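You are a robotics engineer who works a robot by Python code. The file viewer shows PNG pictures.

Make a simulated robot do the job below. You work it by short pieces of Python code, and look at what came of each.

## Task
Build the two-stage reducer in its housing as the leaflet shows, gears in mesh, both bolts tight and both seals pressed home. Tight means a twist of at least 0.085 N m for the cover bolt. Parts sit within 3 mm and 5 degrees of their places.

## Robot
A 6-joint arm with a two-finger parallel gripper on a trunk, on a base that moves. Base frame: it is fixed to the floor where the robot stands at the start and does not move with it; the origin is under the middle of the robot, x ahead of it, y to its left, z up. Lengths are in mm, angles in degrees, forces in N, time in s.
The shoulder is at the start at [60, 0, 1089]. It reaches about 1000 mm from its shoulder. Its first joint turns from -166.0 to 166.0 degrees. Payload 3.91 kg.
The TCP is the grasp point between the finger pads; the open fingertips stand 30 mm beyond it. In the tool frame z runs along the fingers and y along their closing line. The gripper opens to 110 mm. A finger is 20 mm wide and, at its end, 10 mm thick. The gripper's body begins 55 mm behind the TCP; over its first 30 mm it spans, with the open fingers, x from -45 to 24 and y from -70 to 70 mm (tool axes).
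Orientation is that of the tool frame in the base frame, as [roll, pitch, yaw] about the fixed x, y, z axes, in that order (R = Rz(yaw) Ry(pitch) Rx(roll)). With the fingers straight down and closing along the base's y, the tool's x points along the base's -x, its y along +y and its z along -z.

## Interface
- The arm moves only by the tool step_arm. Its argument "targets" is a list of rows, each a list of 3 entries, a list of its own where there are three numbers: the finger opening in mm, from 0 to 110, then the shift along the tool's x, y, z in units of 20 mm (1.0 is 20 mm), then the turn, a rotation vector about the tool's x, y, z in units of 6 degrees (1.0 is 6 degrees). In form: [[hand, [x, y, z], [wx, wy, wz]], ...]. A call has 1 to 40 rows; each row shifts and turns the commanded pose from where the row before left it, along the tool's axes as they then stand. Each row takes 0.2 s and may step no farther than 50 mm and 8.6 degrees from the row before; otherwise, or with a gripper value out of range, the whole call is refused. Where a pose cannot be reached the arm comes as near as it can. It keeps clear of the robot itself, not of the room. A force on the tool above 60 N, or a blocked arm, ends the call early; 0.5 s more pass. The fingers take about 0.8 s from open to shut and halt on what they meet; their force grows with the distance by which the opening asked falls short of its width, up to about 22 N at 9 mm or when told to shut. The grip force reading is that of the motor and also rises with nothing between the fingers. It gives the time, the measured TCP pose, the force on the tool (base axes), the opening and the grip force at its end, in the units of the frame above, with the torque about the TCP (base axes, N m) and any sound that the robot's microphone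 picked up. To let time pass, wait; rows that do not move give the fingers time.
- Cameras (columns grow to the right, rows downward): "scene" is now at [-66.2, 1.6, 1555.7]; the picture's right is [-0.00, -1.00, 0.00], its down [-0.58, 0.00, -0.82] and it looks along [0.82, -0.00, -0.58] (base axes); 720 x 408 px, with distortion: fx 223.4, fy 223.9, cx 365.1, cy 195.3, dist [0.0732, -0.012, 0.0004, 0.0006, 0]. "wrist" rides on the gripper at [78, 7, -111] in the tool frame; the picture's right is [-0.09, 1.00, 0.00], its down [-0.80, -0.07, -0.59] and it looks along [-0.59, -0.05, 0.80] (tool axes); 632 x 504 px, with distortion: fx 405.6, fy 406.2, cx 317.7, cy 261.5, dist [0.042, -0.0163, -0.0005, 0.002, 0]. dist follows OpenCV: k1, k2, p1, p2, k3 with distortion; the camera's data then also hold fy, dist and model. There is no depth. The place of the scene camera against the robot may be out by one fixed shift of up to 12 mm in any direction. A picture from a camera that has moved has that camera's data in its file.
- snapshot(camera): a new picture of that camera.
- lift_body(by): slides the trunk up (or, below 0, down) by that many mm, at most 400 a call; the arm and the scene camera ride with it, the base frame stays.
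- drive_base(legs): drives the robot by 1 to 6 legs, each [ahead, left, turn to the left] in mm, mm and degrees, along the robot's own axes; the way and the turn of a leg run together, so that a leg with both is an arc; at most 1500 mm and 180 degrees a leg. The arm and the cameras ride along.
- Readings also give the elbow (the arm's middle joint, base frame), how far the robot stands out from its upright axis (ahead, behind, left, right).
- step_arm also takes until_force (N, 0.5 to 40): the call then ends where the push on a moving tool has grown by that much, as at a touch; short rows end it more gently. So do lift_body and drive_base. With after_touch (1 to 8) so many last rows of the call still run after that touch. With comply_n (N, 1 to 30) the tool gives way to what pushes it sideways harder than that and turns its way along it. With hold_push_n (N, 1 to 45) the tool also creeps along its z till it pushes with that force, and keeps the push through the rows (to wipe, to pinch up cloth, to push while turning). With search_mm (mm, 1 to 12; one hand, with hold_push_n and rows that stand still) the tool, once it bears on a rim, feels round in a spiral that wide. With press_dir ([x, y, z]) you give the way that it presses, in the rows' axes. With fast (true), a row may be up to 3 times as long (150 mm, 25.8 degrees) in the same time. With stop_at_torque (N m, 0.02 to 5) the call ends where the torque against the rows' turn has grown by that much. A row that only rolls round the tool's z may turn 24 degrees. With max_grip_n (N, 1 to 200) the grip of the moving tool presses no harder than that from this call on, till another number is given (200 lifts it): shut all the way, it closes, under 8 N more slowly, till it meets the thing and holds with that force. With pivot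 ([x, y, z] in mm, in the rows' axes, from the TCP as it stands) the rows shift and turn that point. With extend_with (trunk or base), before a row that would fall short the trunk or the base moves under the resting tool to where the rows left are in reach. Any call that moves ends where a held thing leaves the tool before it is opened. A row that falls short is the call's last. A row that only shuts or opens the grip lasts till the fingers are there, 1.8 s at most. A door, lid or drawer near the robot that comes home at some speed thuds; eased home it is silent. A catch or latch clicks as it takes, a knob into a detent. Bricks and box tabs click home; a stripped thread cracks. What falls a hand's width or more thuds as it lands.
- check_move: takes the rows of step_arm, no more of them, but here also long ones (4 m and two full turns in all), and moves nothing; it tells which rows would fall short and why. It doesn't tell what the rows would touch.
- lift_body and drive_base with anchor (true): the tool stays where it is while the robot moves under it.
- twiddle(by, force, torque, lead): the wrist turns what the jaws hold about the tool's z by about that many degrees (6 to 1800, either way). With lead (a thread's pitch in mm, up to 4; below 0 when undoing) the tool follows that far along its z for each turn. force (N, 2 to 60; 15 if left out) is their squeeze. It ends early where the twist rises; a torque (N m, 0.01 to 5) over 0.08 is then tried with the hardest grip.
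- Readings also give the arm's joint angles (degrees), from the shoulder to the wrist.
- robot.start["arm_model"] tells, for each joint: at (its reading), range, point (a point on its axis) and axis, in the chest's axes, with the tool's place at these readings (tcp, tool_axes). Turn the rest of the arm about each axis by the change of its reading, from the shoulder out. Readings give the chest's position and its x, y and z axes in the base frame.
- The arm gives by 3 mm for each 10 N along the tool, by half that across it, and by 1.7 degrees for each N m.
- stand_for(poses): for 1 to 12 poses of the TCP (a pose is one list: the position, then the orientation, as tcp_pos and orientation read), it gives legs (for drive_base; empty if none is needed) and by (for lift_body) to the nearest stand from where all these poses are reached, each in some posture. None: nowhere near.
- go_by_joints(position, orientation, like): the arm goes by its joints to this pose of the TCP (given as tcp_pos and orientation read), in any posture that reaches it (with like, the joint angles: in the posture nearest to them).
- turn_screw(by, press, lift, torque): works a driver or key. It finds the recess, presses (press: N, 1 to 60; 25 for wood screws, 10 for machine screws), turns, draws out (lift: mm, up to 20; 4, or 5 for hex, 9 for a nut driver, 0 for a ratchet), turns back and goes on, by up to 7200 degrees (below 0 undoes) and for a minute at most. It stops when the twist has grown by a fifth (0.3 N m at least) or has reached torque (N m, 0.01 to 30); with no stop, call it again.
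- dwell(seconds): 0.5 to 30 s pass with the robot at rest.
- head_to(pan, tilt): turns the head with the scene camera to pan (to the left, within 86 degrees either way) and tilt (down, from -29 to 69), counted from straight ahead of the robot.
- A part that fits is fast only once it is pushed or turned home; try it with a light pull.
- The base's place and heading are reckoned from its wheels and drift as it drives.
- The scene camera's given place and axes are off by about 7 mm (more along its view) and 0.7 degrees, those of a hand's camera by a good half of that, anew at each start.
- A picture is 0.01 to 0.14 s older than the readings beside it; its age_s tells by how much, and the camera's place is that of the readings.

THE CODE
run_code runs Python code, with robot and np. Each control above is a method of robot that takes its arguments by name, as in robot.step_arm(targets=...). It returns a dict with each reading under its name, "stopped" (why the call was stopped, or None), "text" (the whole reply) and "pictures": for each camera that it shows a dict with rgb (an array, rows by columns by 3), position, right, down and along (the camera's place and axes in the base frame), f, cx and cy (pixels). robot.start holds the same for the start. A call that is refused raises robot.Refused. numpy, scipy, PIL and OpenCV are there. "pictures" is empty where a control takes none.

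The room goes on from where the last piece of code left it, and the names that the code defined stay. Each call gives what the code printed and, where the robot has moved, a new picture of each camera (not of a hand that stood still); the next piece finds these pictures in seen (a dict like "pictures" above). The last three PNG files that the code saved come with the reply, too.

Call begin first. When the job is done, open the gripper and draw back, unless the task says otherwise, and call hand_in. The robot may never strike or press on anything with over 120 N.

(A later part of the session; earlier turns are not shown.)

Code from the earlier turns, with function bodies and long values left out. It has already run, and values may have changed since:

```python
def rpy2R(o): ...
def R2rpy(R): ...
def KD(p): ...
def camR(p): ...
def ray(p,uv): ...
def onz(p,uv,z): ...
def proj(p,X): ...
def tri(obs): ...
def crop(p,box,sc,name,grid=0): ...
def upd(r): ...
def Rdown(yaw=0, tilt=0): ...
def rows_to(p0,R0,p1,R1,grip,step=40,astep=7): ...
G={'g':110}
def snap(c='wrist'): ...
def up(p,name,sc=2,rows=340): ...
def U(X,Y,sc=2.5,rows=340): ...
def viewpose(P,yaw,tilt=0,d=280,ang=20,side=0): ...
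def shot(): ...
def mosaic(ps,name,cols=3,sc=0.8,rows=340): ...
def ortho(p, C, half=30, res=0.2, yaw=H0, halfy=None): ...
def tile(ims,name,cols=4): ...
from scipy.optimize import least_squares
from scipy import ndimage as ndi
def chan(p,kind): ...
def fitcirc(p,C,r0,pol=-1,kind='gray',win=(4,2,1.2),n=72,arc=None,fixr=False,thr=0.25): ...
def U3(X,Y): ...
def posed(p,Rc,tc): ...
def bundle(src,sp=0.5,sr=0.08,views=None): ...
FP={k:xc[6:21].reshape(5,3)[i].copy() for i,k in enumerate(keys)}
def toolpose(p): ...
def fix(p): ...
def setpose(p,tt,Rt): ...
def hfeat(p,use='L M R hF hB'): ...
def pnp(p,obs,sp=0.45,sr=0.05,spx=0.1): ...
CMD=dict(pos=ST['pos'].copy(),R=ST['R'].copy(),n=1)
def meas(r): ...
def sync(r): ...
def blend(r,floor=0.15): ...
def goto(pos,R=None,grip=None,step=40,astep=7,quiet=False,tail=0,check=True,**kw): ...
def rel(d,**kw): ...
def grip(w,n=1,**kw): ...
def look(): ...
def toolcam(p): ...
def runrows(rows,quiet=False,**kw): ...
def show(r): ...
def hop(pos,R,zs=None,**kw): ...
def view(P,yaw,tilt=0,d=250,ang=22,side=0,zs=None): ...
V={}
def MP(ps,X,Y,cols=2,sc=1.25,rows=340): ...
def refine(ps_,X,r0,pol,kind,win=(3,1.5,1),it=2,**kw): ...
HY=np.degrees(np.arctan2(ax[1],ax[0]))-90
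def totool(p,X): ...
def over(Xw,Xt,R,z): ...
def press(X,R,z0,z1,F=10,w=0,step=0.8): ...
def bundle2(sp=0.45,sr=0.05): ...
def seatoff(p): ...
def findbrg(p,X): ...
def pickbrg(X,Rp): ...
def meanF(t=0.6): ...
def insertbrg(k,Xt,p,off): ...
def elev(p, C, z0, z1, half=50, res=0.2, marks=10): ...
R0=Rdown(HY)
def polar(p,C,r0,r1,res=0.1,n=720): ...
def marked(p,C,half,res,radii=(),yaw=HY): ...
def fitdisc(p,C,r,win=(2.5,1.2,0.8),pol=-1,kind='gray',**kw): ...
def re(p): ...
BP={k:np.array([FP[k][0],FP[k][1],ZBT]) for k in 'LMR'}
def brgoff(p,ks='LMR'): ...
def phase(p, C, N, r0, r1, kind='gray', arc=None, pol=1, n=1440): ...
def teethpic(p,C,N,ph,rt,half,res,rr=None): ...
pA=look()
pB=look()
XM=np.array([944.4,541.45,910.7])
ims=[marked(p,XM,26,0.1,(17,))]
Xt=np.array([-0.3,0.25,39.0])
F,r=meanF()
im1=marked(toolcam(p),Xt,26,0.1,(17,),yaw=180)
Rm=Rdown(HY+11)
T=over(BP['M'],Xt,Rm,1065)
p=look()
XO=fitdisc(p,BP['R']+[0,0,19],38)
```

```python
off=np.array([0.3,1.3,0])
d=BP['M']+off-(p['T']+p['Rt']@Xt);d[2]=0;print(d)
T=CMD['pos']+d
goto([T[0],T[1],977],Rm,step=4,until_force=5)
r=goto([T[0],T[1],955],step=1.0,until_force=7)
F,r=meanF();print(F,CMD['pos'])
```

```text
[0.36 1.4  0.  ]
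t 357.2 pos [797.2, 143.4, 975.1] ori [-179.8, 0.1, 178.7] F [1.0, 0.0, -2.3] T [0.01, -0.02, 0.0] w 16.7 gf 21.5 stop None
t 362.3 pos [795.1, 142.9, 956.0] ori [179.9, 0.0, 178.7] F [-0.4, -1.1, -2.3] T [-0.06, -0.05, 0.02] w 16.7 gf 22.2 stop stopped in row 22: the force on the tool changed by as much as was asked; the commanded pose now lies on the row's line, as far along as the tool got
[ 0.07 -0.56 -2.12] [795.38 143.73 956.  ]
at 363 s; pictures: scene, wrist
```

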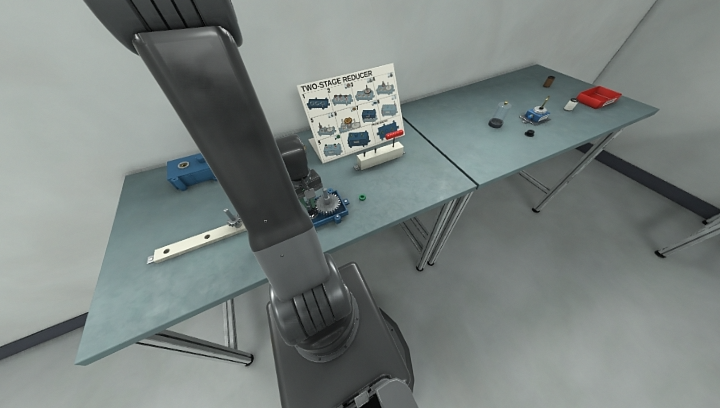

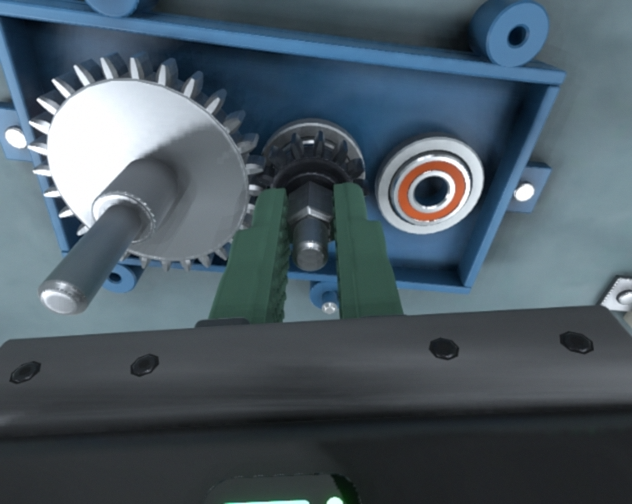

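```python
rel([0,0,0.8],quiet=True)
r=goto(CMD['pos'],R0,astep=2,stop_at_torque=0.3)
p=look();XO=fitdisc(p,BP['R']+[0,0,19],38);print(XO-BP['R'],phase(p,XO,28,40,43,arc=(HY+180,80)))
grip(36,n=2);CMD['load']=0
goto([*CMD['pos'][:2],1030],step=15,quiet=True)
grip(80,quiet=True)
p=look();o=brgoff(p,'L')
tile([ortho(p,BP['M']+[0,0,19]+o[0],75,0.125,HY,55)],'a.png',1)
```

```text
t 365.4 pos [795.3, 144.6, 957.8] ori [-179.9, 0.1, 167.9] F [1.1, -1.8, -2.4] T [-0.15, -0.07, 0.02] w 16.7 gf 20.9 stop None
  disc [781.49  82.44 919.  ] r 37.17 inl 0.57 rms 0.18
[-0.3   1.21 19.  ] (np.float64(5.875624450423039), np.float64(0.5559583162258449))
t 366.9 pos [794.6, 144.6, 956.2] ori [-179.9, 0.0, 167.8] F [0.2, -1.4, -0.1] T [-0.03, 0.02, 0.0] w 35.5 gf 0.0 stop None
   >> mean force: [0.68, -1.08, -0.9]
   L [0.71 0.19 0.  ] 1.0 0.07
at 370 s; pictures: scene, wrist, a.png
```

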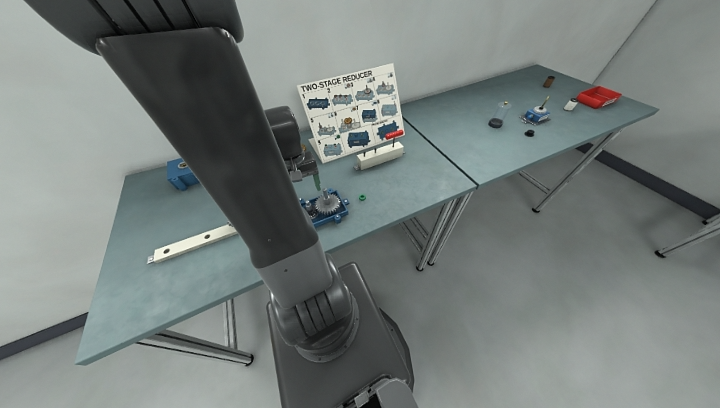

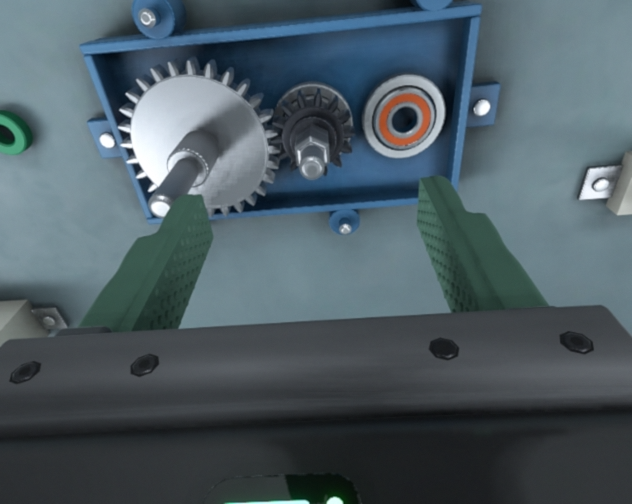

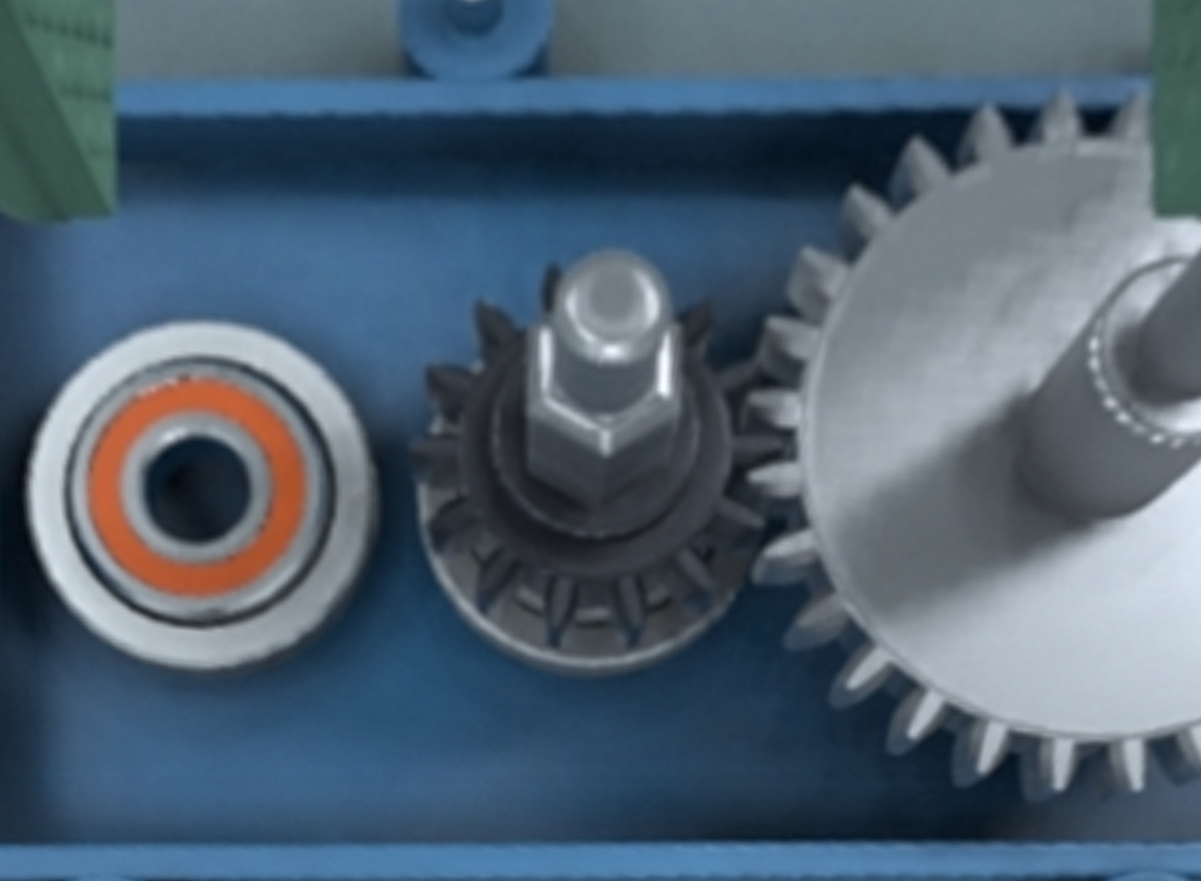

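```python
hn=np.array([np.cos(np.radians(HY)),np.sin(np.radians(HY)),0]);ht=np.array([-hn[1],hn[0],0])
XG=np.array([1153,14,904.])
G['g']=110
hop(XG+ht*90+[0,0,150],Rdown(HY-90),zs=1060);pA=look()
robot.head_to(pan=-15,tilt=35)
s1=snap('scene')
crop(s1,(250,40,490,220),6,'a.png')
up(pA,'b.png',2)
```

```text
t 375.1 pos [1173.1, 101.9, 1055.5] ori [-179.8, -0.1, 77.7] F [0.1, 0.2, -0.1] T [0.04, 0.0, 0.01] w 110.0 gf 0.1 stop None
at 377 s; pictures: scene, wrist, a.png, b.png
```

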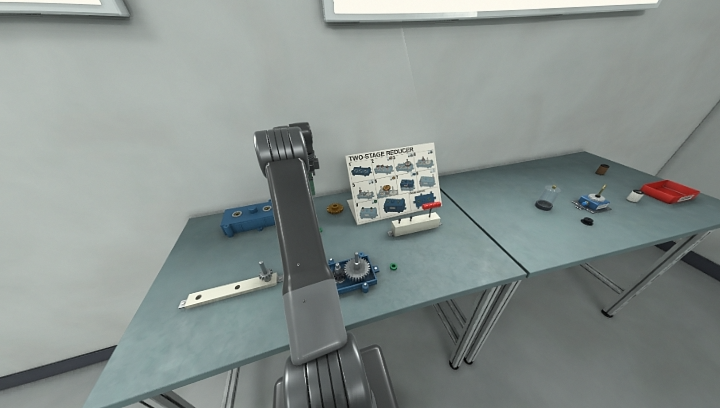

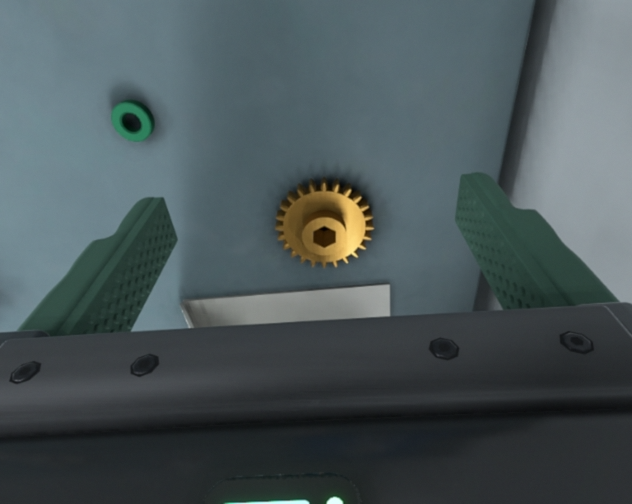

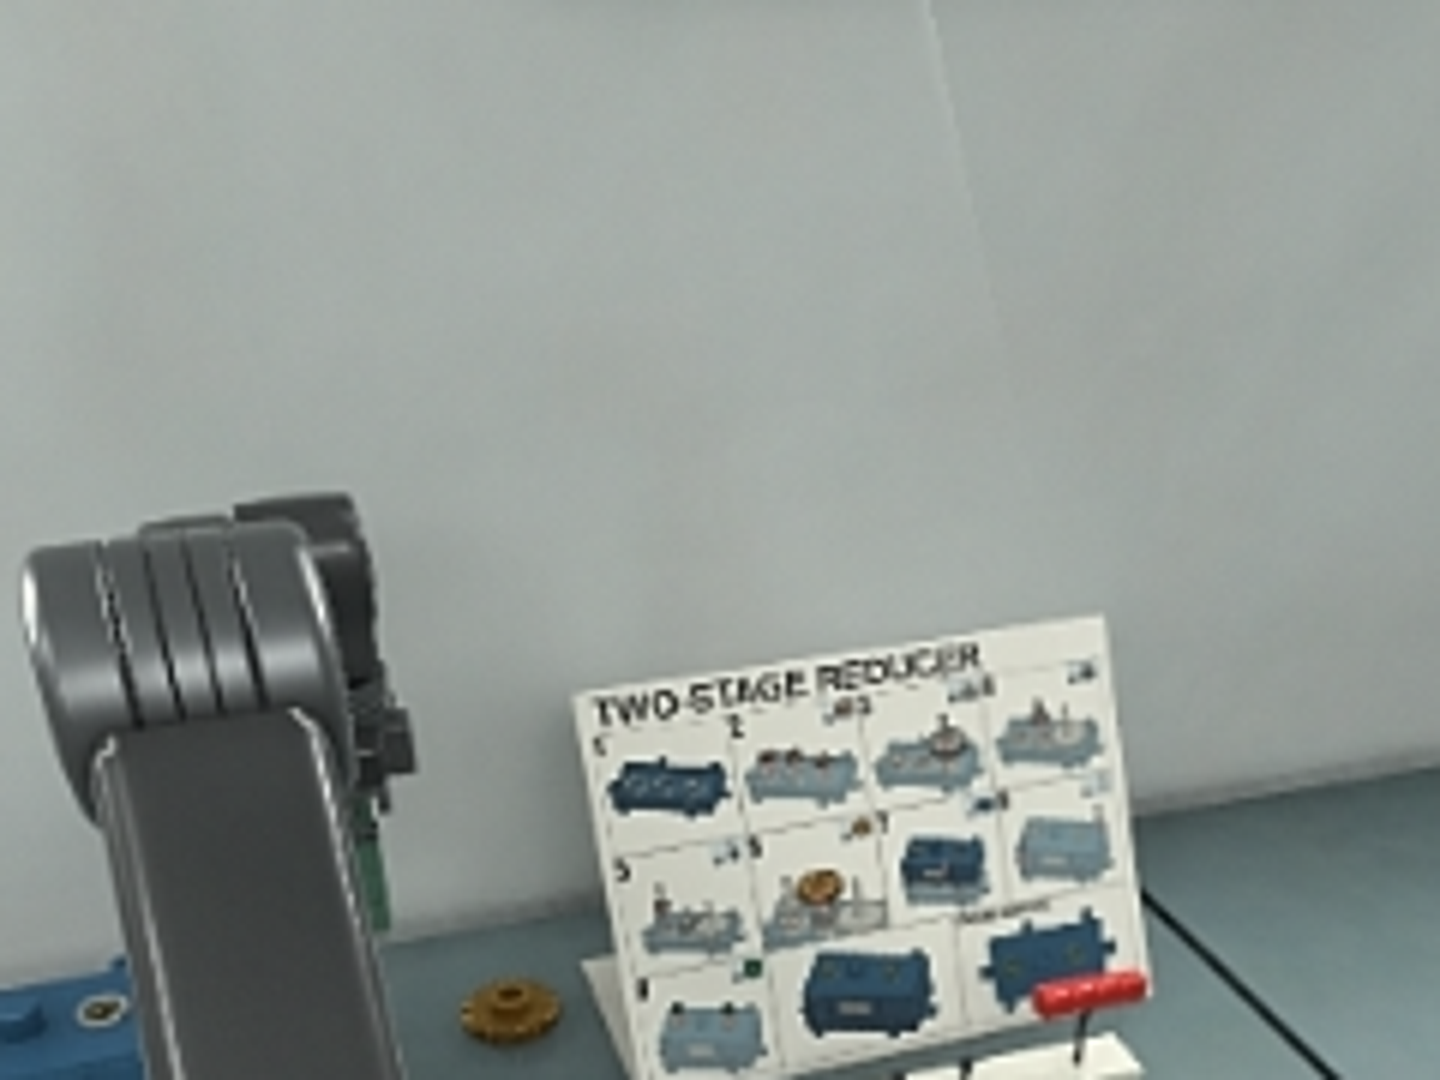

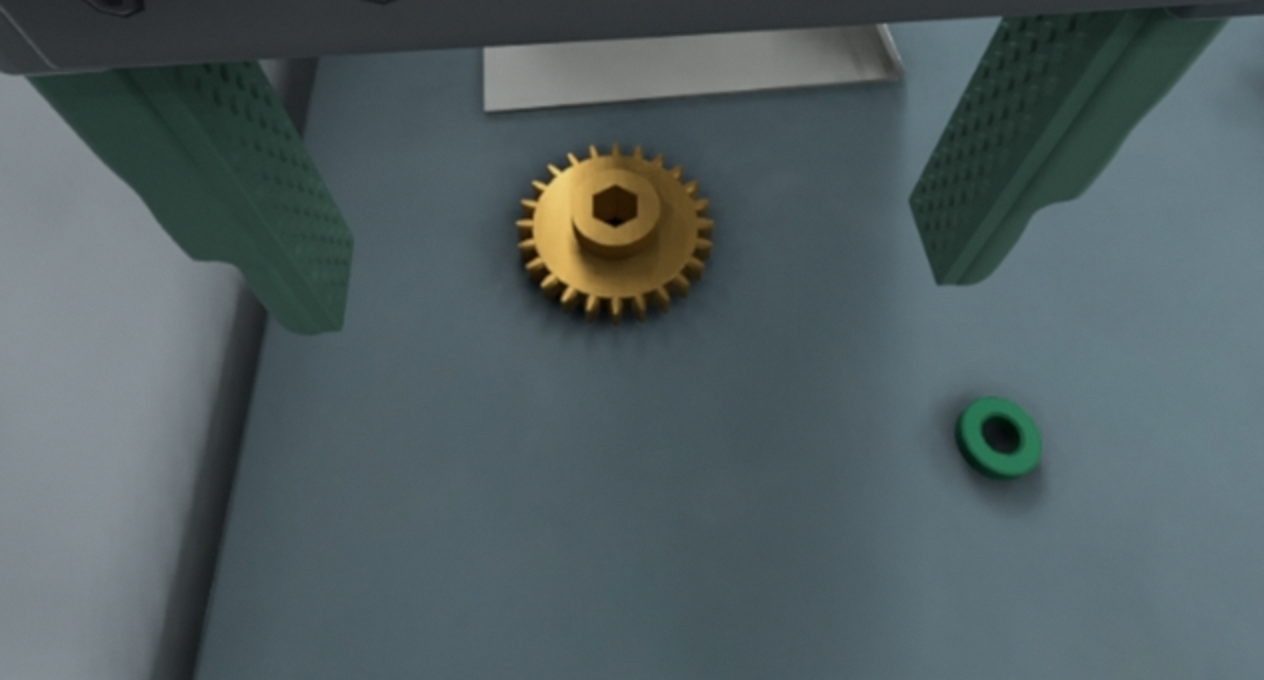

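```python
pC=V['cov'][1]
Xh,_=tri([(pA,U(615,204,2)),MP(V['cov'],1495,152)]);print('hub top',Xh,_)
print(refine([pA,pC],Xh-[0,0,11],32.2,-1,'orange',win=(3,1.5,1),n=144))
lf=[onz(pA,U(485,111,2),882),onz(pA,U(903,77,2),882)]
print('leaf foot',lf,[(l@hn,l@ht) for l in lf],'gear',Xh@hn,Xh@ht)
wc=CMD['pos']+[0,0,205]
print('wrist px',proj(s1,wc),proj(s1,CMD['pos']+[0,0,-30]),proj(s1,lf[1]),proj(s1,lf[0]))
for X_,Y_ in ((355,500),(378,600),(385,670),(415,760),(575,692)):
    d=ray(s1,(250+X_/6-.5,40+Y_/6-.5));o=s1['position'];k=((wc-o)@hn)/(d@hn);P=o+k*d;print(P,'t',P@ht,'rel t',(P-wc)@ht)
tile([marked(pA,Xh,42,0.1,(16,)),marked(pA,Xh-[0,0,11],42,0.1,(32.2,39))],'a.png',2)
```

```text
hub top [1153.5    17.23  908.28] [array([ 0.1, -0.7]), array([-0.8,  0.1])]
(array([1152.69,   15.58,  893.15]), [(np.float64(32.27), np.float64(0.52)), (np.float64(32.46), np.float64(0.34))], [array([ 0., -0.]), array([-0.,  0.])])
leaf foot [array([1190.3 ,  -63.06,  882.  ]), array([1001.99,  -27.18,  882.  ])] [(np.float64(1176.157898763289), np.float64(193.488353016039)), (np.float64(984.5351240979207), np.float64(188.18084441689058))] gear 1123.0062264319797 264.0213084278474
wrist px [304.3  135.03] [313.13 188.64] [358.14 227.84] [348.12 202.26]
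[1167.7    80.43 1301.64] t 328.8026581302415 rel t -21.98362805069417
[1166.68   75.8  1239.9 ] t 324.0592018287449 rel t -26.72708435219078
[1167.11   77.76 1193.5 ] t 326.0690432118124 rel t -24.717242969123305
[1164.75   67.   1127.27] t 315.0504214346867 rel t -35.73586474624899
[1140.8   -42.18 1163.9 ] t 203.26944084586606 rel t -147.51684533506966
at 377 s; pictures: a.png
```

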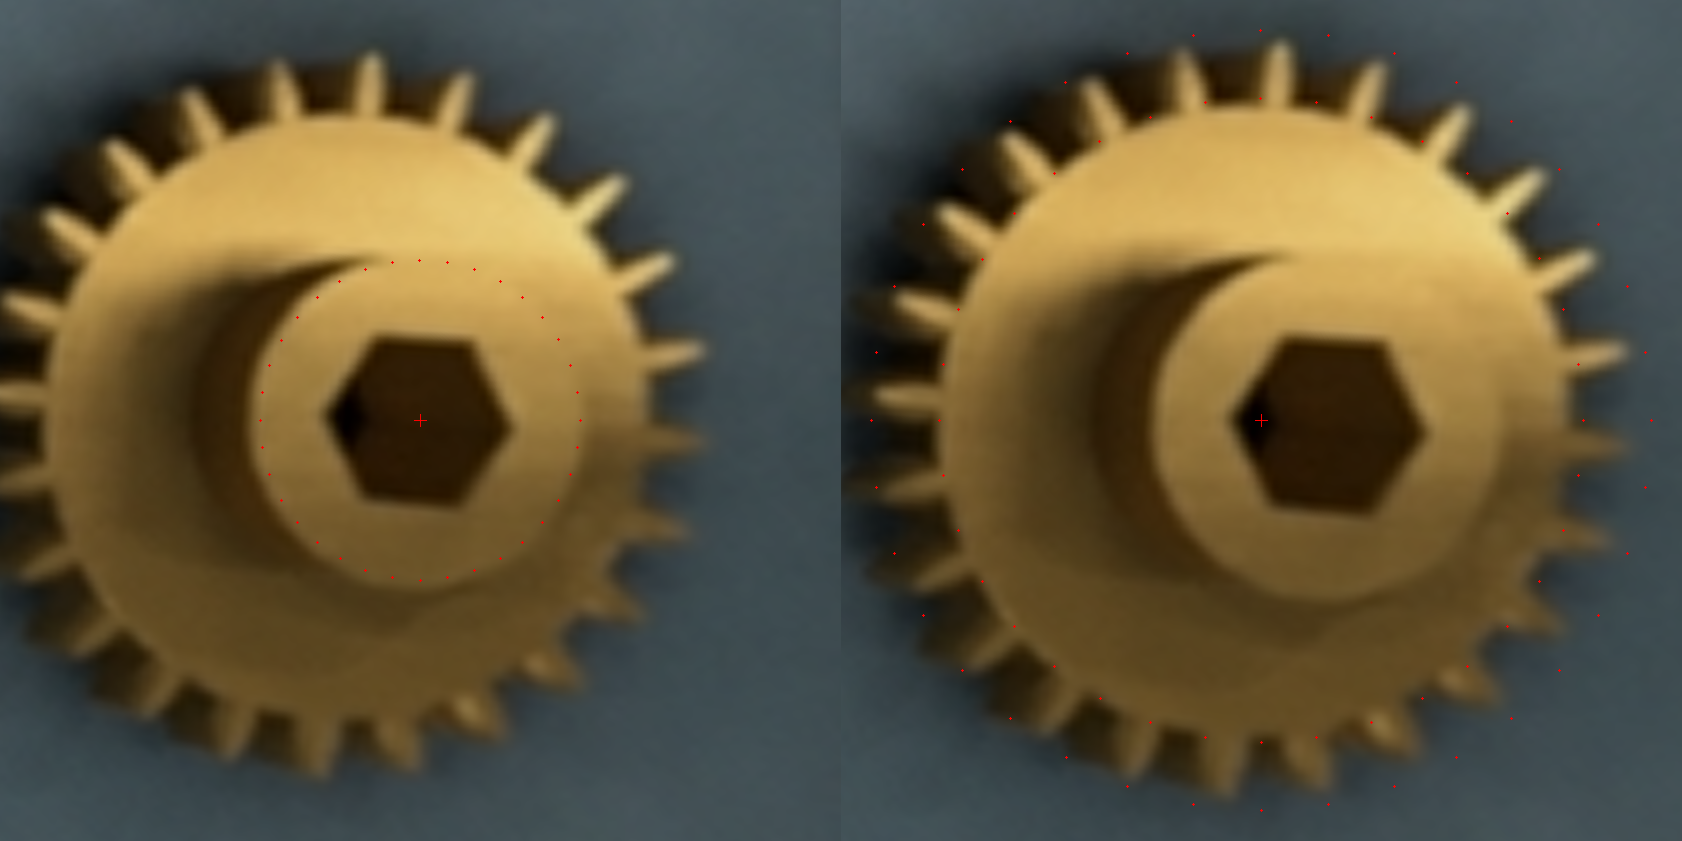

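```python
robot.head_to(pan=-10,tilt=50)
VG=[pA,pC]
G['g']=70
XI=np.array([903.2,350.5,927.])
hop([XI[0],XI[1],1030],Rdown(HY-85),zs=1060);pA=look()
goto([XI[0],XI[1],1030],R0);pB=look()
tile([marked(q,[XI[0],XI[1],z],26,0.1,rr) for q in (pA,pB) for z,rr in ((927,(14.2,21)),(981,(4,6)))],'a.png',2)
print(refine([pA,pB],XI,14.2,-1,'gray',win=(1.8,1,0.8)))
```

```text
t 382.5 pos [903.0, 350.4, 1030.8] ori [180.0, 0.0, 82.9] F [0.1, -0.5, 0.1] T [0.01, 0.04, 0.0] w 70.1 gf 0.1 stop None
t 386.0 pos [903.3, 350.0, 1030.5] ori [-179.9, 0.2, 167.9] F [-0.2, -0.3, -0.4] T [-0.04, 0.02, 0.02] w 70.1 gf 0.1 stop None
(array([902.43, 350.7 , 928.36]), [(np.float64(14.34), np.float64(0.72)), (np.float64(14.37), np.float64(0.71))], [array([0. , 0.1]), array([ 0.1, -0.1])])
at 386 s; pictures: scene, wrist, a.png
```

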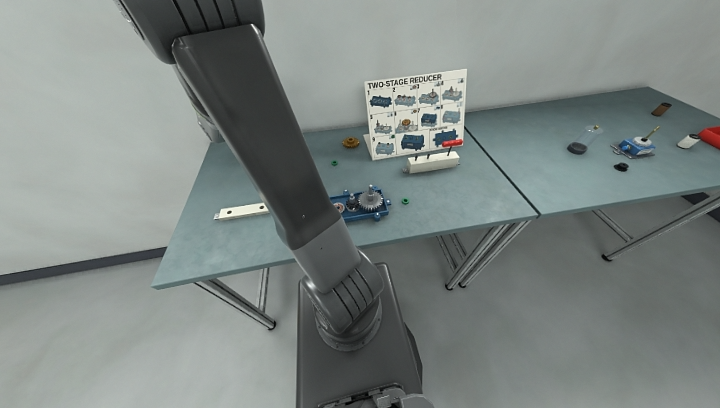

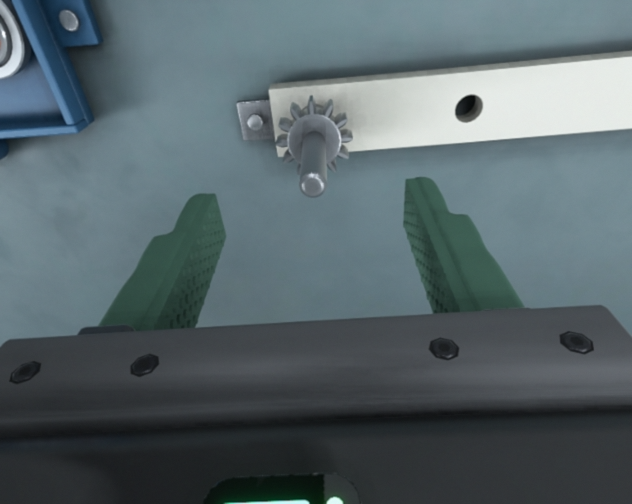

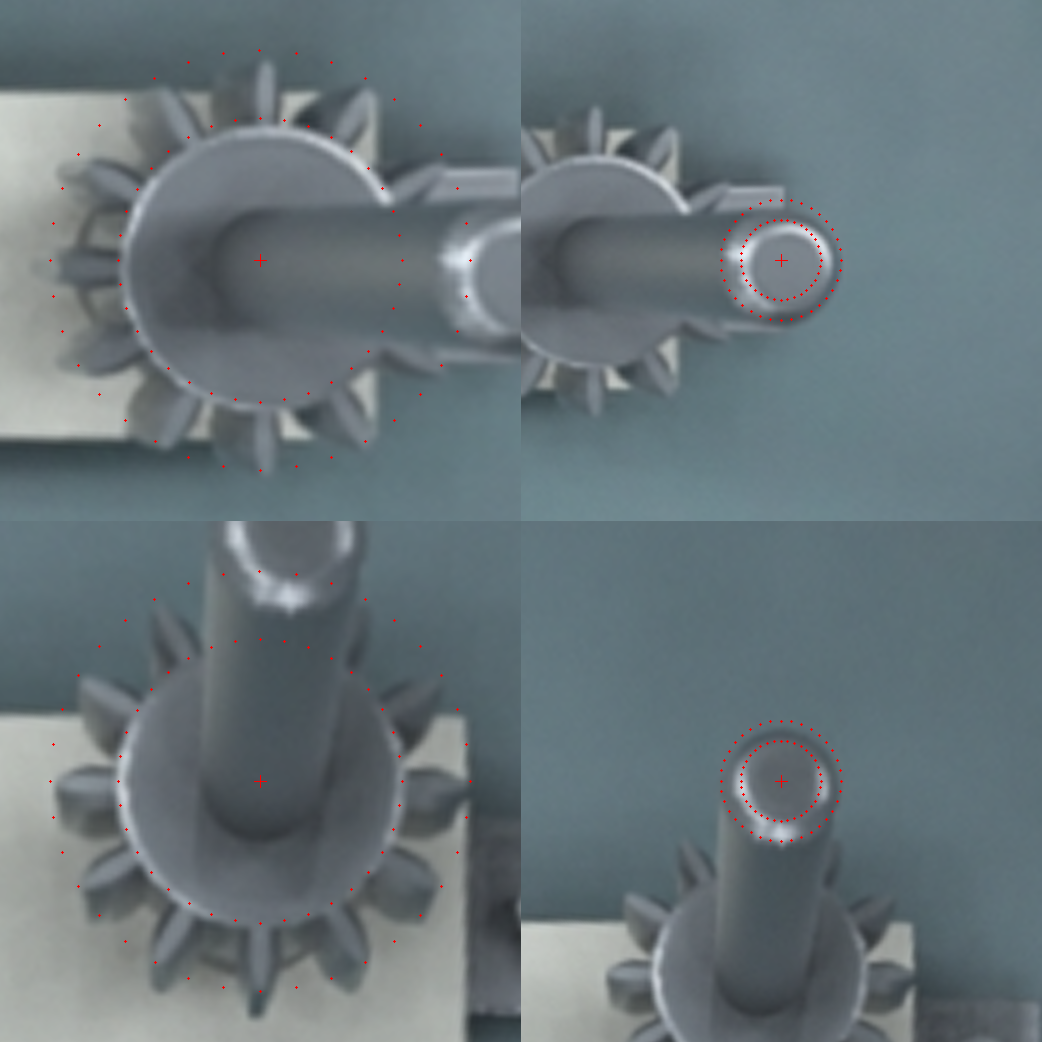

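```python
XI=np.array([902.5,350.7,928.])
goto([XI[0],XI[1],1012],R0,grip=34,quiet=True)
r=goto([XI[0],XI[1],973],R0,step=8,until_force=4)
p=look();X2=fitdisc(p,XI,14.3,win=(1.8,1,0.8),fixr=True);print(totool(p,X2))
assert not r['stopped'] and np.linalg.norm(totool(p,X2)[:2])<1.5
r=grip(0,n=2)
p=look();X2=fitdisc(p,XI,14.3,win=(1.8,1,0.8),fixr=True);Xt=totool(p,X2);print(Xt)
CMD['load']=3
r=rel([0,0,16],step=2,until_force=8)
F,r=meanF();print(F)
goto([*CMD['pos'][:2],1060],step=20,quiet=True)
Ri=Rdown(HY+15)
T=over(BP['L'],Xt,Ri,1060);goto(T,Ri,step=25,quiet=True)
goto([T[0],T[1],1008],Ri,step=15)
p=look();o=brgoff(p,'L');print(p['T'],CMD['pos']);Xt2=fitdisc(toolcam(p),Xt,14.3,win=(1.8,1,0.8),fixr=True)
seatoff(p);XO=fitdisc(p,BP['R']+[0,0,19],38);print(XO-BP['R'])
m=fitcirc(p,FP['hF'],3,1,'blue',win=(1.5,1,0.8))
if m: print(m['C']-FP['hF'],m['r'],m['inl'])
```

```text
t 389.2 pos [902.3, 350.6, 973.4] ori [-179.8, 0.1, 167.8] F [-0.4, 0.5, -0.2] T [-0.02, -0.02, 0.0] w 33.9 gf 0.0 stop None
  disc [902.68 351.08 928.  ] r 14.3 inl 0.67 rms 0.14
[-0.1   0.66 44.97]
t 390.7 pos [902.3, 350.7, 973.8] ori [-179.8, 0.1, 167.8] F [0.6, 0.4, 0.1] T [0.05, -0.02, 0.02] w 11.7 gf 22.1 stop None
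   >> mean force: [0.35, 0.28, 0.04]
  disc [902.74 350.64 928.  ] r 14.3 inl 0.53 rms 0.18
[-0.4   0.27 45.12]
t 393.1 pos [901.3, 351.0, 988.8] ori [-179.8, 0.1, 167.8] F [0.7, -0.5, -1.6] T [0.01, -0.02, 0.02] w 11.7 gf 21.9 stop None
[ 0.21 -0.1  -2.22]
t 398.2 pos [806.4, 193.6, 1006.1] ori [179.9, -0.3, -177.4] F [0.2, 0.0, -1.6] T [0.02, -0.02, 0.01] w 11.7 gf 21.7 stop None
   L [0.33 1.36 0.  ] 0.61 0.15
[ 806.45  194.82 1007.85] [ 806.4   194.75 1007.72]
  disc [-0.37  0.22 45.12] r 14.3 inl 0.56 rms 0.2
   L [0.45 1.27 0.  ] 0.56 0.19
   M [0.64 1.31 0.  ] 0.31 0.26
  disc [782.54  82.67 919.  ] r 37.25 inl 0.51 rms 0.21
[ 0.74  1.45 19.  ]
[0.65 1.15 0.  ] 2.9216628881021496 1.0
at 399 s; pictures: scene, wrist
```

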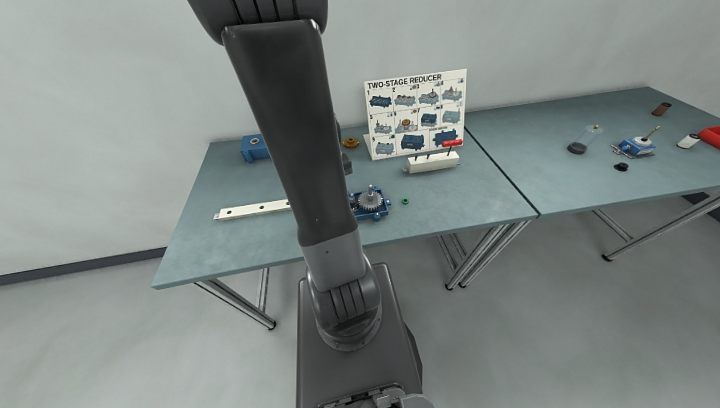

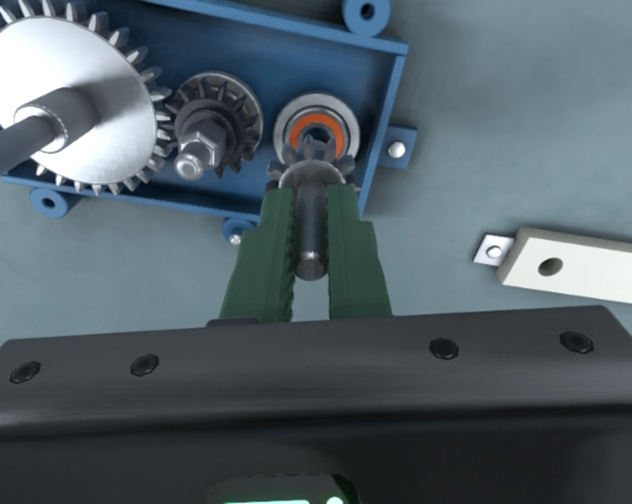

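```python
d=BP['L']+o[0]-(p['T']+p['Rt']@Xt2);d[2]=0;print(d)
T=CMD['pos']+d
goto([T[0],T[1],996],Ri,step=4,until_force=5)
r=goto([T[0],T[1],977],step=1.0,until_force=7)
F,r=meanF();print(F,CMD['pos'])
if CMD['pos'][2]<982.5:
    grip(36,n=2);CMD['load']=0
    goto([*CMD['pos'][:2],1040],step=15,quiet=True)
    goto([BP['M'][0],BP['M'][1]+10,1045],R0,grip=100,quiet=True)
    p=look();o=seatoff(p)
    tile([ortho(p,BP['M']+[0,0,36]+o,85,0.125,HY,55)],'a.png',1)
```

```text
[0.39 1.51 0.  ]
t 399.8 pos [807.3, 194.8, 997.0] ori [179.9, -0.2, -177.4] F [0.0, 0.5, -1.6] T [0.01, -0.02, 0.0] w 11.7 gf 22.4 stop None
t 404.0 pos [806.9, 195.6, 979.7] ori [179.9, -0.3, -177.4] F [0.0, -0.3, -2.1] T [0.01, 0.05, -0.02] w 11.7 gf 22.1 stop stopped in row 19: the force on the tool changed by as much as was asked; the commanded pose now lies on the row's line, as far along as the tool got
[-0.47  0.16 -2.07] [806.8  196.23 979.71]
t 405.9 pos [806.8, 195.6, 979.2] ori [179.8, -0.1, -177.4] F [0.6, 0.3, -0.3] T [0.06, 0.01, 0.01] w 35.7 gf 0.1 stop None
   >> mean force: [-0.05, -0.05, 0.09]
   L [0.05 0.65 0.  ] 0.43 0.18
   M [-0.13  0.81  0.  ] 0.38 0.25
at 409 s; pictures: scene, wrist, a.png
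```

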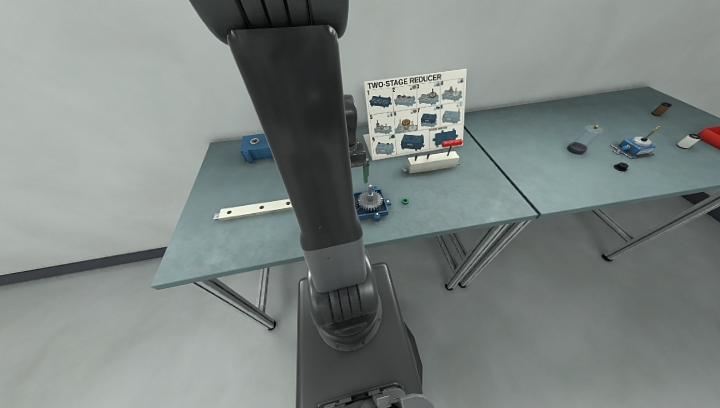

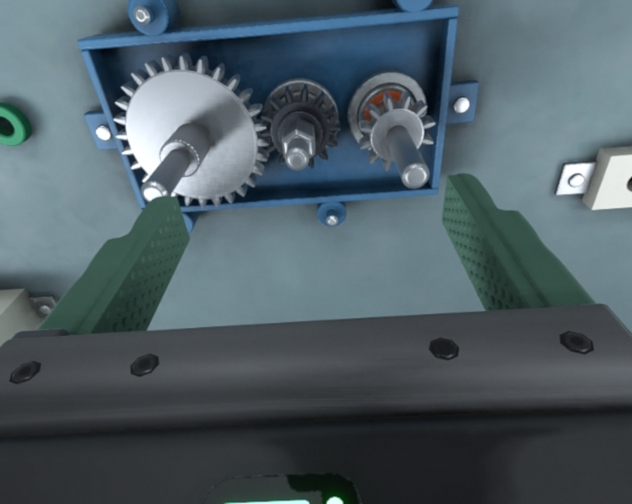

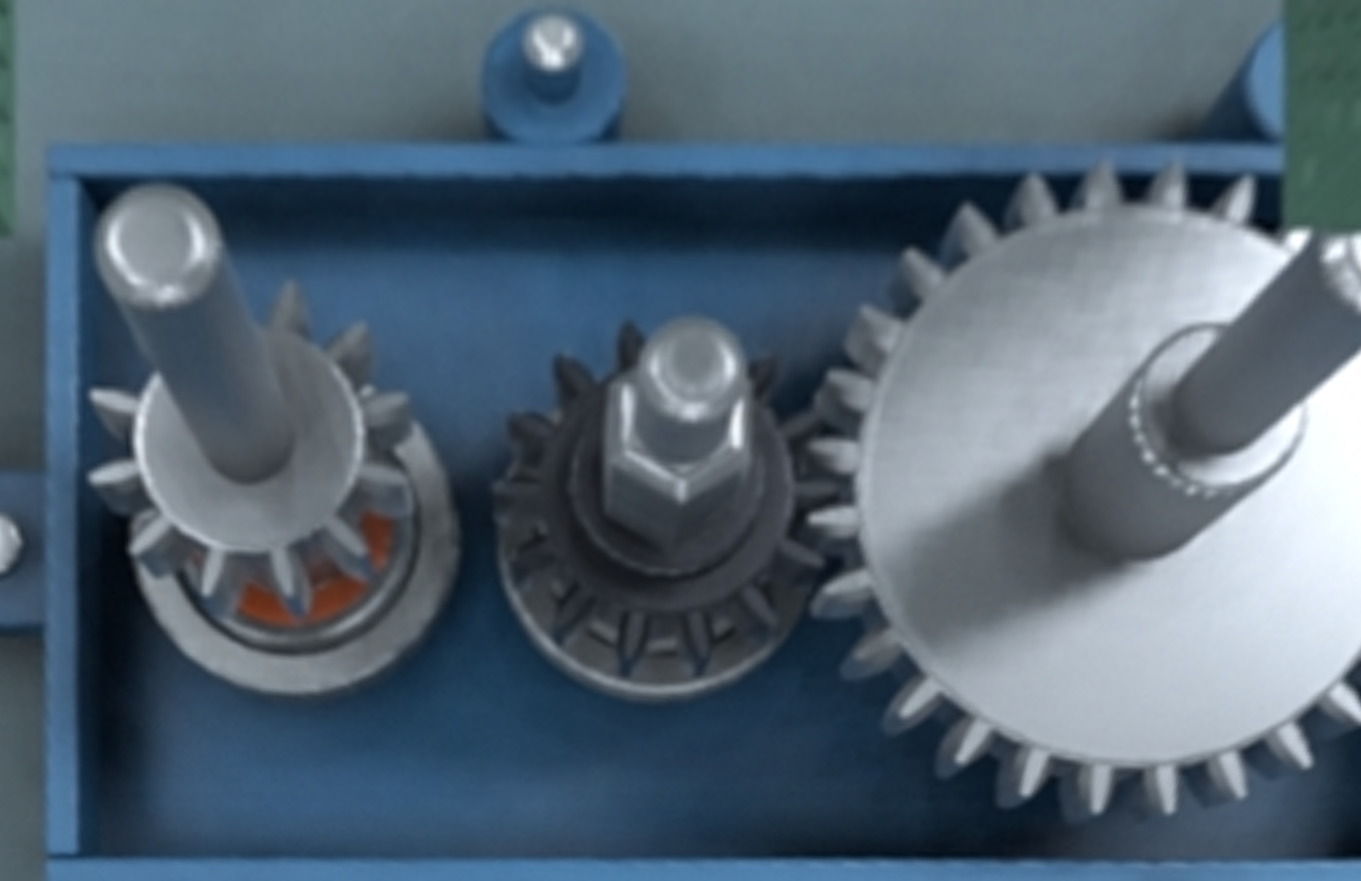

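```python
XG=np.array([1152.8,15.7,893.])
Rg=Rdown(HY-93.7)
G['g']=56
hop(XG+ht*90+[0,0,160],Rg,zs=1053,quiet=True)
goto(XG+ht*90+[0,0,80],Rg,quiet=True)
r=goto(XG+[0,0,65],Rg,step=10,until_force=4)
p=look()
def hexfit(p,C,r=10.0,pol=1,kind='red',a0=None):
    # returns centre and the angle of a vertex (mod 60) of a hexagonal hole
    img=chan(p,kind);C=np.array(C,float);n=120;th=np.linspace(0,2*np.pi,n,endpoint=False);dirs=np.c_[np.cos(th),np.sin(th),0*th]
    for it in range(3):
        rs=np.arange(r-4,r+2.5,0.05);X=C+rs[None,:,None]*dirs[:,None,:];uv=proj(p,X.reshape(-1,3))
        v=ndi.map_coordinates(img,[uv[:,1],uv[:,0]],order=3,mode='nearest').reshape(n,-1)
        g=pol*ndi.gaussian_filter1d(v,5,axis=1,order=1,mode='nearest');pts=(C+rs[g.argmax(1)][:,None]*dirs)[:,:2]
        def f(x):
            a=np.radians(x[2]+30+60*np.arange(6));return ((pts-x[:2])@np.array([np.cos(a),np.sin(a)])).max(1)-x[3]
        s=min((least_squares(f,[C[0],C[1],a,r*0.866],loss='cauchy',f_scale=0.2) for a in (0,20,40)),key=lambda s:s.cost);C[:2]=s.x[:2]
    e=f(s.x);print('  hex',C,'vertex',round(s.x[2]%60,2),'AF',round(2*s.x[3],2),'inl',(np.abs(e)<0.25).mean().round(2))
    return C,s.x[2]%60
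Ch,a=hexfit(p,XG+[0,0,14]);Cd=fitdisc(p,XG,32.2,kind='red')
print((HY+86.3)%60,phase(p,Cd,24,34,37,kind='red'))
ms=[hexfit(q,XG+[0,0,14]) for q in VG];print(tri([(q,proj(q,m[0])) for q,m in zip(VG+[p],ms+[(Ch,a)])]))
```

```text
t 419.9 pos [1153.9, 16.1, 956.9] ori [179.8, -0.1, 73.8] F [-0.2, 1.2, -1.1] T [0.0, 0.02, 0.0] w 55.9 gf 0.1 stop None
  hex [1152.86   14.96  907.  ] vertex 13.65 AF 16.71 inl 1.0
  disc [1152.4    14.14  893.  ] r 31.96 inl 0.69 rms 0.12
13.92559624519393 (np.float64(13.519098677990806), np.float64(0.6018663384664313))
  hex [1153.25   16.69  907.  ] vertex 13.59 AF 16.61 inl 0.98
  hex [1152.31   17.06  907.  ] vertex 13.66 AF 16.77 inl 1.0
(array([1152.81,   14.71,  904.6 ]), [array([0.2, 0.6]), array([-0.7, -0.2]), array([ 0.2, -1.9])])
at 420 s; pictures: scene, wrist
```

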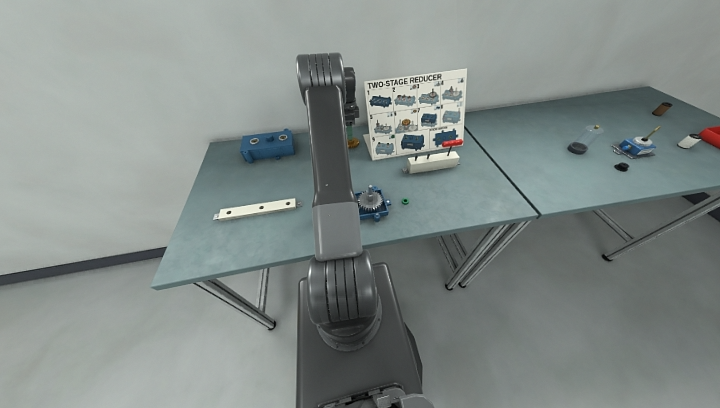

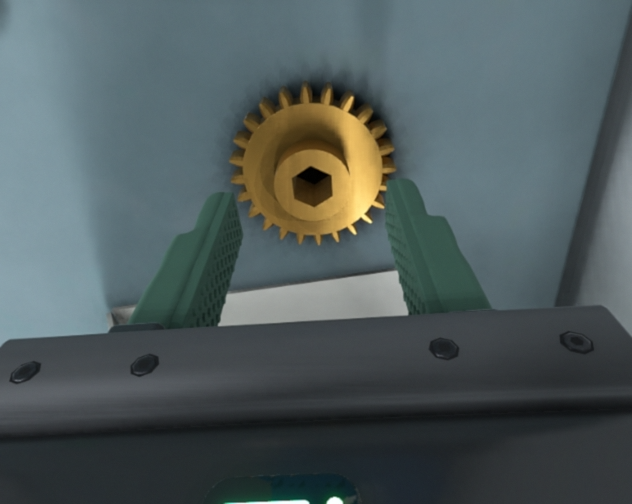

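```python
Ch,a=hexfit(p,XG+[0,0,11.3]);Cd=fitdisc(p,XG-[0,0,1],32.2,kind='red')
d=(Ch+Cd)/2-p['T'];d[2]=0
T=CMD['pos']+d
r=goto([T[0],T[1],924.5],Rg,step=6,until_force=4)
p=look();Ch,a=hexfit(p,[T[0],T[1],904.3]);Cd=fitdisc(p,[T[0],T[1],892],32.2,kind='red');print(totool(p,Ch),totool(p,Cd))
```

```text
hex [1152.36   13.78  904.3 ] vertex 13.67 AF 16.99 inl 1.0
  disc [1152.22   13.73  892.  ] r 32.14 inl 0.68 rms 0.13
t 422.1 pos [1152.1, 13.4, 925.1] ori [179.8, -0.1, 73.8] F [-0.3, 0.5, 0.6] T [-0.04, -0.02, -0.01] w 55.9 gf 0.1 stop None
  hex [1152.78   14.    904.3 ] vertex 13.64 AF 17.12 inl 1.0
  disc [1152.59   13.97  892.  ] r 32.3 inl 0.53 rms 0.15
[ 0.59  0.19 20.41] [ 0.5   0.   32.71]
at 423 s; pictures: scene, wrist
```

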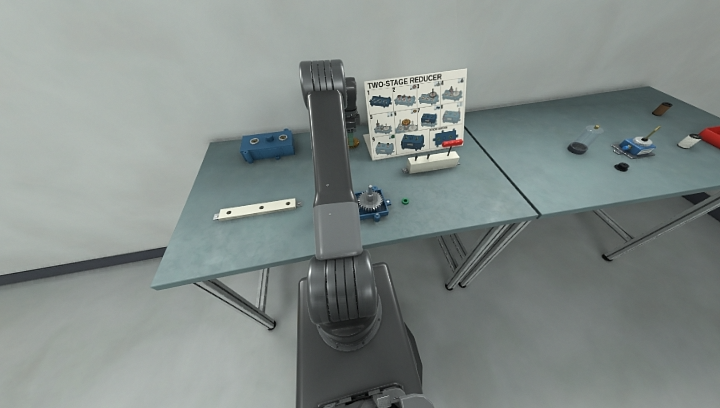

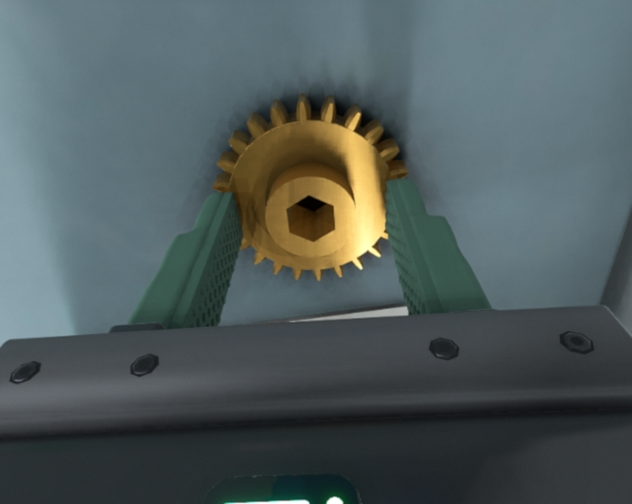

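```python
r=grip(0,n=2);assert 30<r['grip_width']<35
CMD['load']=6
r=rel([0,0,15],step=4)
p=look();q=toolcam(p);Ch,aT=hexfit(q,[0.5,0.2,20.4]);Cd=fitdisc(q,[0.5,0.2,32.7],32.2,kind='red')
rel(ht*70+[0,0,10],step=20,quiet=True)
goto([*CMD['pos'][:2],1060],step=20,quiet=True)
Xt=(Ch+Cd)/2
# vertex direction in the world for tool yaw Y: Y+180-aT  (mod 60); wanted: HY (mod 60)
Yg=HY-60+((aT+30)%60-30);print('yaw',Yg-HY)
Rg2=Rdown(Yg)
T=over(BP['M'],Xt,Rg2,1060);goto(T,Rg2,step=25,quiet=True)
goto([T[0],T[1],1016],Rg2,step=15)
p=look();q=toolcam(p);Ch,aT=hexfit(q,[0.5,0.2,20.4]);Cd=fitdisc(q,[0.5,0.2,32.7],32.2,kind='red')
for k in ('hF','hB'):
    m=fitcirc(p,FP[k],3,1,'blue',win=(1.8,1,0.8))
    if m: print(k,m['C']-FP[k],m['r'],m['inl'])
print(fitdisc(p,BP['L']+[0,0,36],14.3,win=(1.8,1,0.8),fixr=True)-BP['L'])
seatoff(p)
```

```text
t 423.6 pos [1152.6, 14.9, 924.6] ori [179.9, -0.1, 73.8] F [-1.0, -0.1, -0.1] T [-0.02, -0.04, 0.0] w 31.4 gf 22.1 stop None
   >> mean force: [-0.48, 0.3, 0.35]
t 424.9 pos [1153.3, 14.0, 938.4] ori [-179.9, -0.2, 73.8] F [0.6, 0.2, -4.3] T [0.02, -0.02, -0.01] w 31.4 gf 22.0 stop None
  hex [-0.23  0.22 20.4 ] vertex 0.49 AF 17.13 inl 1.0
  disc [-0.32  0.09 32.7 ] r 32.25 inl 0.56 rms 0.15
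yaw -59.50995573293643
t 433.2 pos [796.0, 143.4, 1016.6] ori [-180.0, -0.3, 108.1] F [0.6, -0.8, -4.4] T [0.0, -0.02, 0.05] w 31.4 gf 22.3 stop None
  hex [-0.18  0.22 20.4 ] vertex 0.55 AF 17.05 inl 0.85
  disc [-0.26  0.19 32.7 ] r 32.24 inl 0.51 rms 0.14
hB [-0.05 -0.42  0.  ] 3.2998483844705593 1.0
  disc [806.95 195.88 936.  ] r 14.3 inl 0.56 rms 0.15
[ 0.17  0.64 36.  ]
   L [-0.32 -0.04  0.  ] 0.33 0.16
   M [-0.02  0.53  0.  ] 0.31 0.2
at 434 s; pictures: scene, wrist
```

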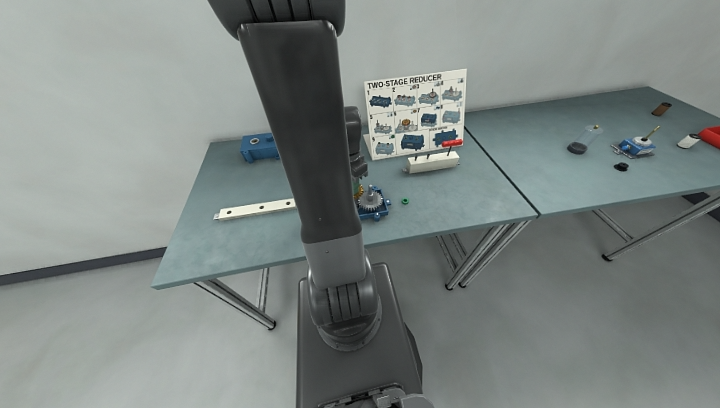

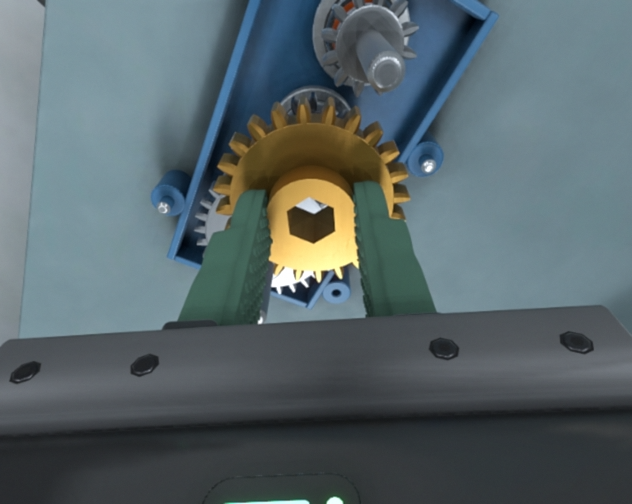

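```python
Xt=(Ch+Cd)/2
d=BP['M']+[0,0.25,0]-(p['T']+p['Rt']@Xt);d[2]=0;print(d)
T=CMD['pos']+d
r=goto([T[0],T[1],993],Rg2,step=3,until_force=4)
assert not r['stopped']
r=goto([T[0],T[1],964],step=1.0,until_force=6)
F,r=meanF();print(F,CMD['pos'])
p=look();q=toolcam(p);hexfit(q,[0.5,0.2,20.4]);fitdisc(q,[0.5,0.2,32.7],32.2,kind='red')
```

```text
[-0.08  0.04  0.  ]
t 435.6 pos [796.3, 142.7, 994.2] ori [-180.0, -0.3, 108.1] F [0.0, -1.1, -4.5] T [0.0, 0.06, -0.01] w 31.4 gf 22.0 stop None
t 441.7 pos [795.8, 143.0, 967.7] ori [-180.0, -0.3, 108.1] F [0.5, 0.0, -4.9] T [-0.02, 0.0, 0.0] w 31.4 gf 22.0 stop stopped in row 28: the force on the tool changed by as much as was asked; the commanded pose now lies on the row's line, as far along as the tool got
[-0.42 -0.09 -4.38] [795.09 142.97 967.7 ]
  hex [-0.11  0.22 20.4 ] vertex 59.7 AF 17.07 inl 0.68
  disc [-0.3   0.13 32.7 ] r 32.22 inl 0.49 rms 0.15
at 443 s; pictures: scene, wrist
```

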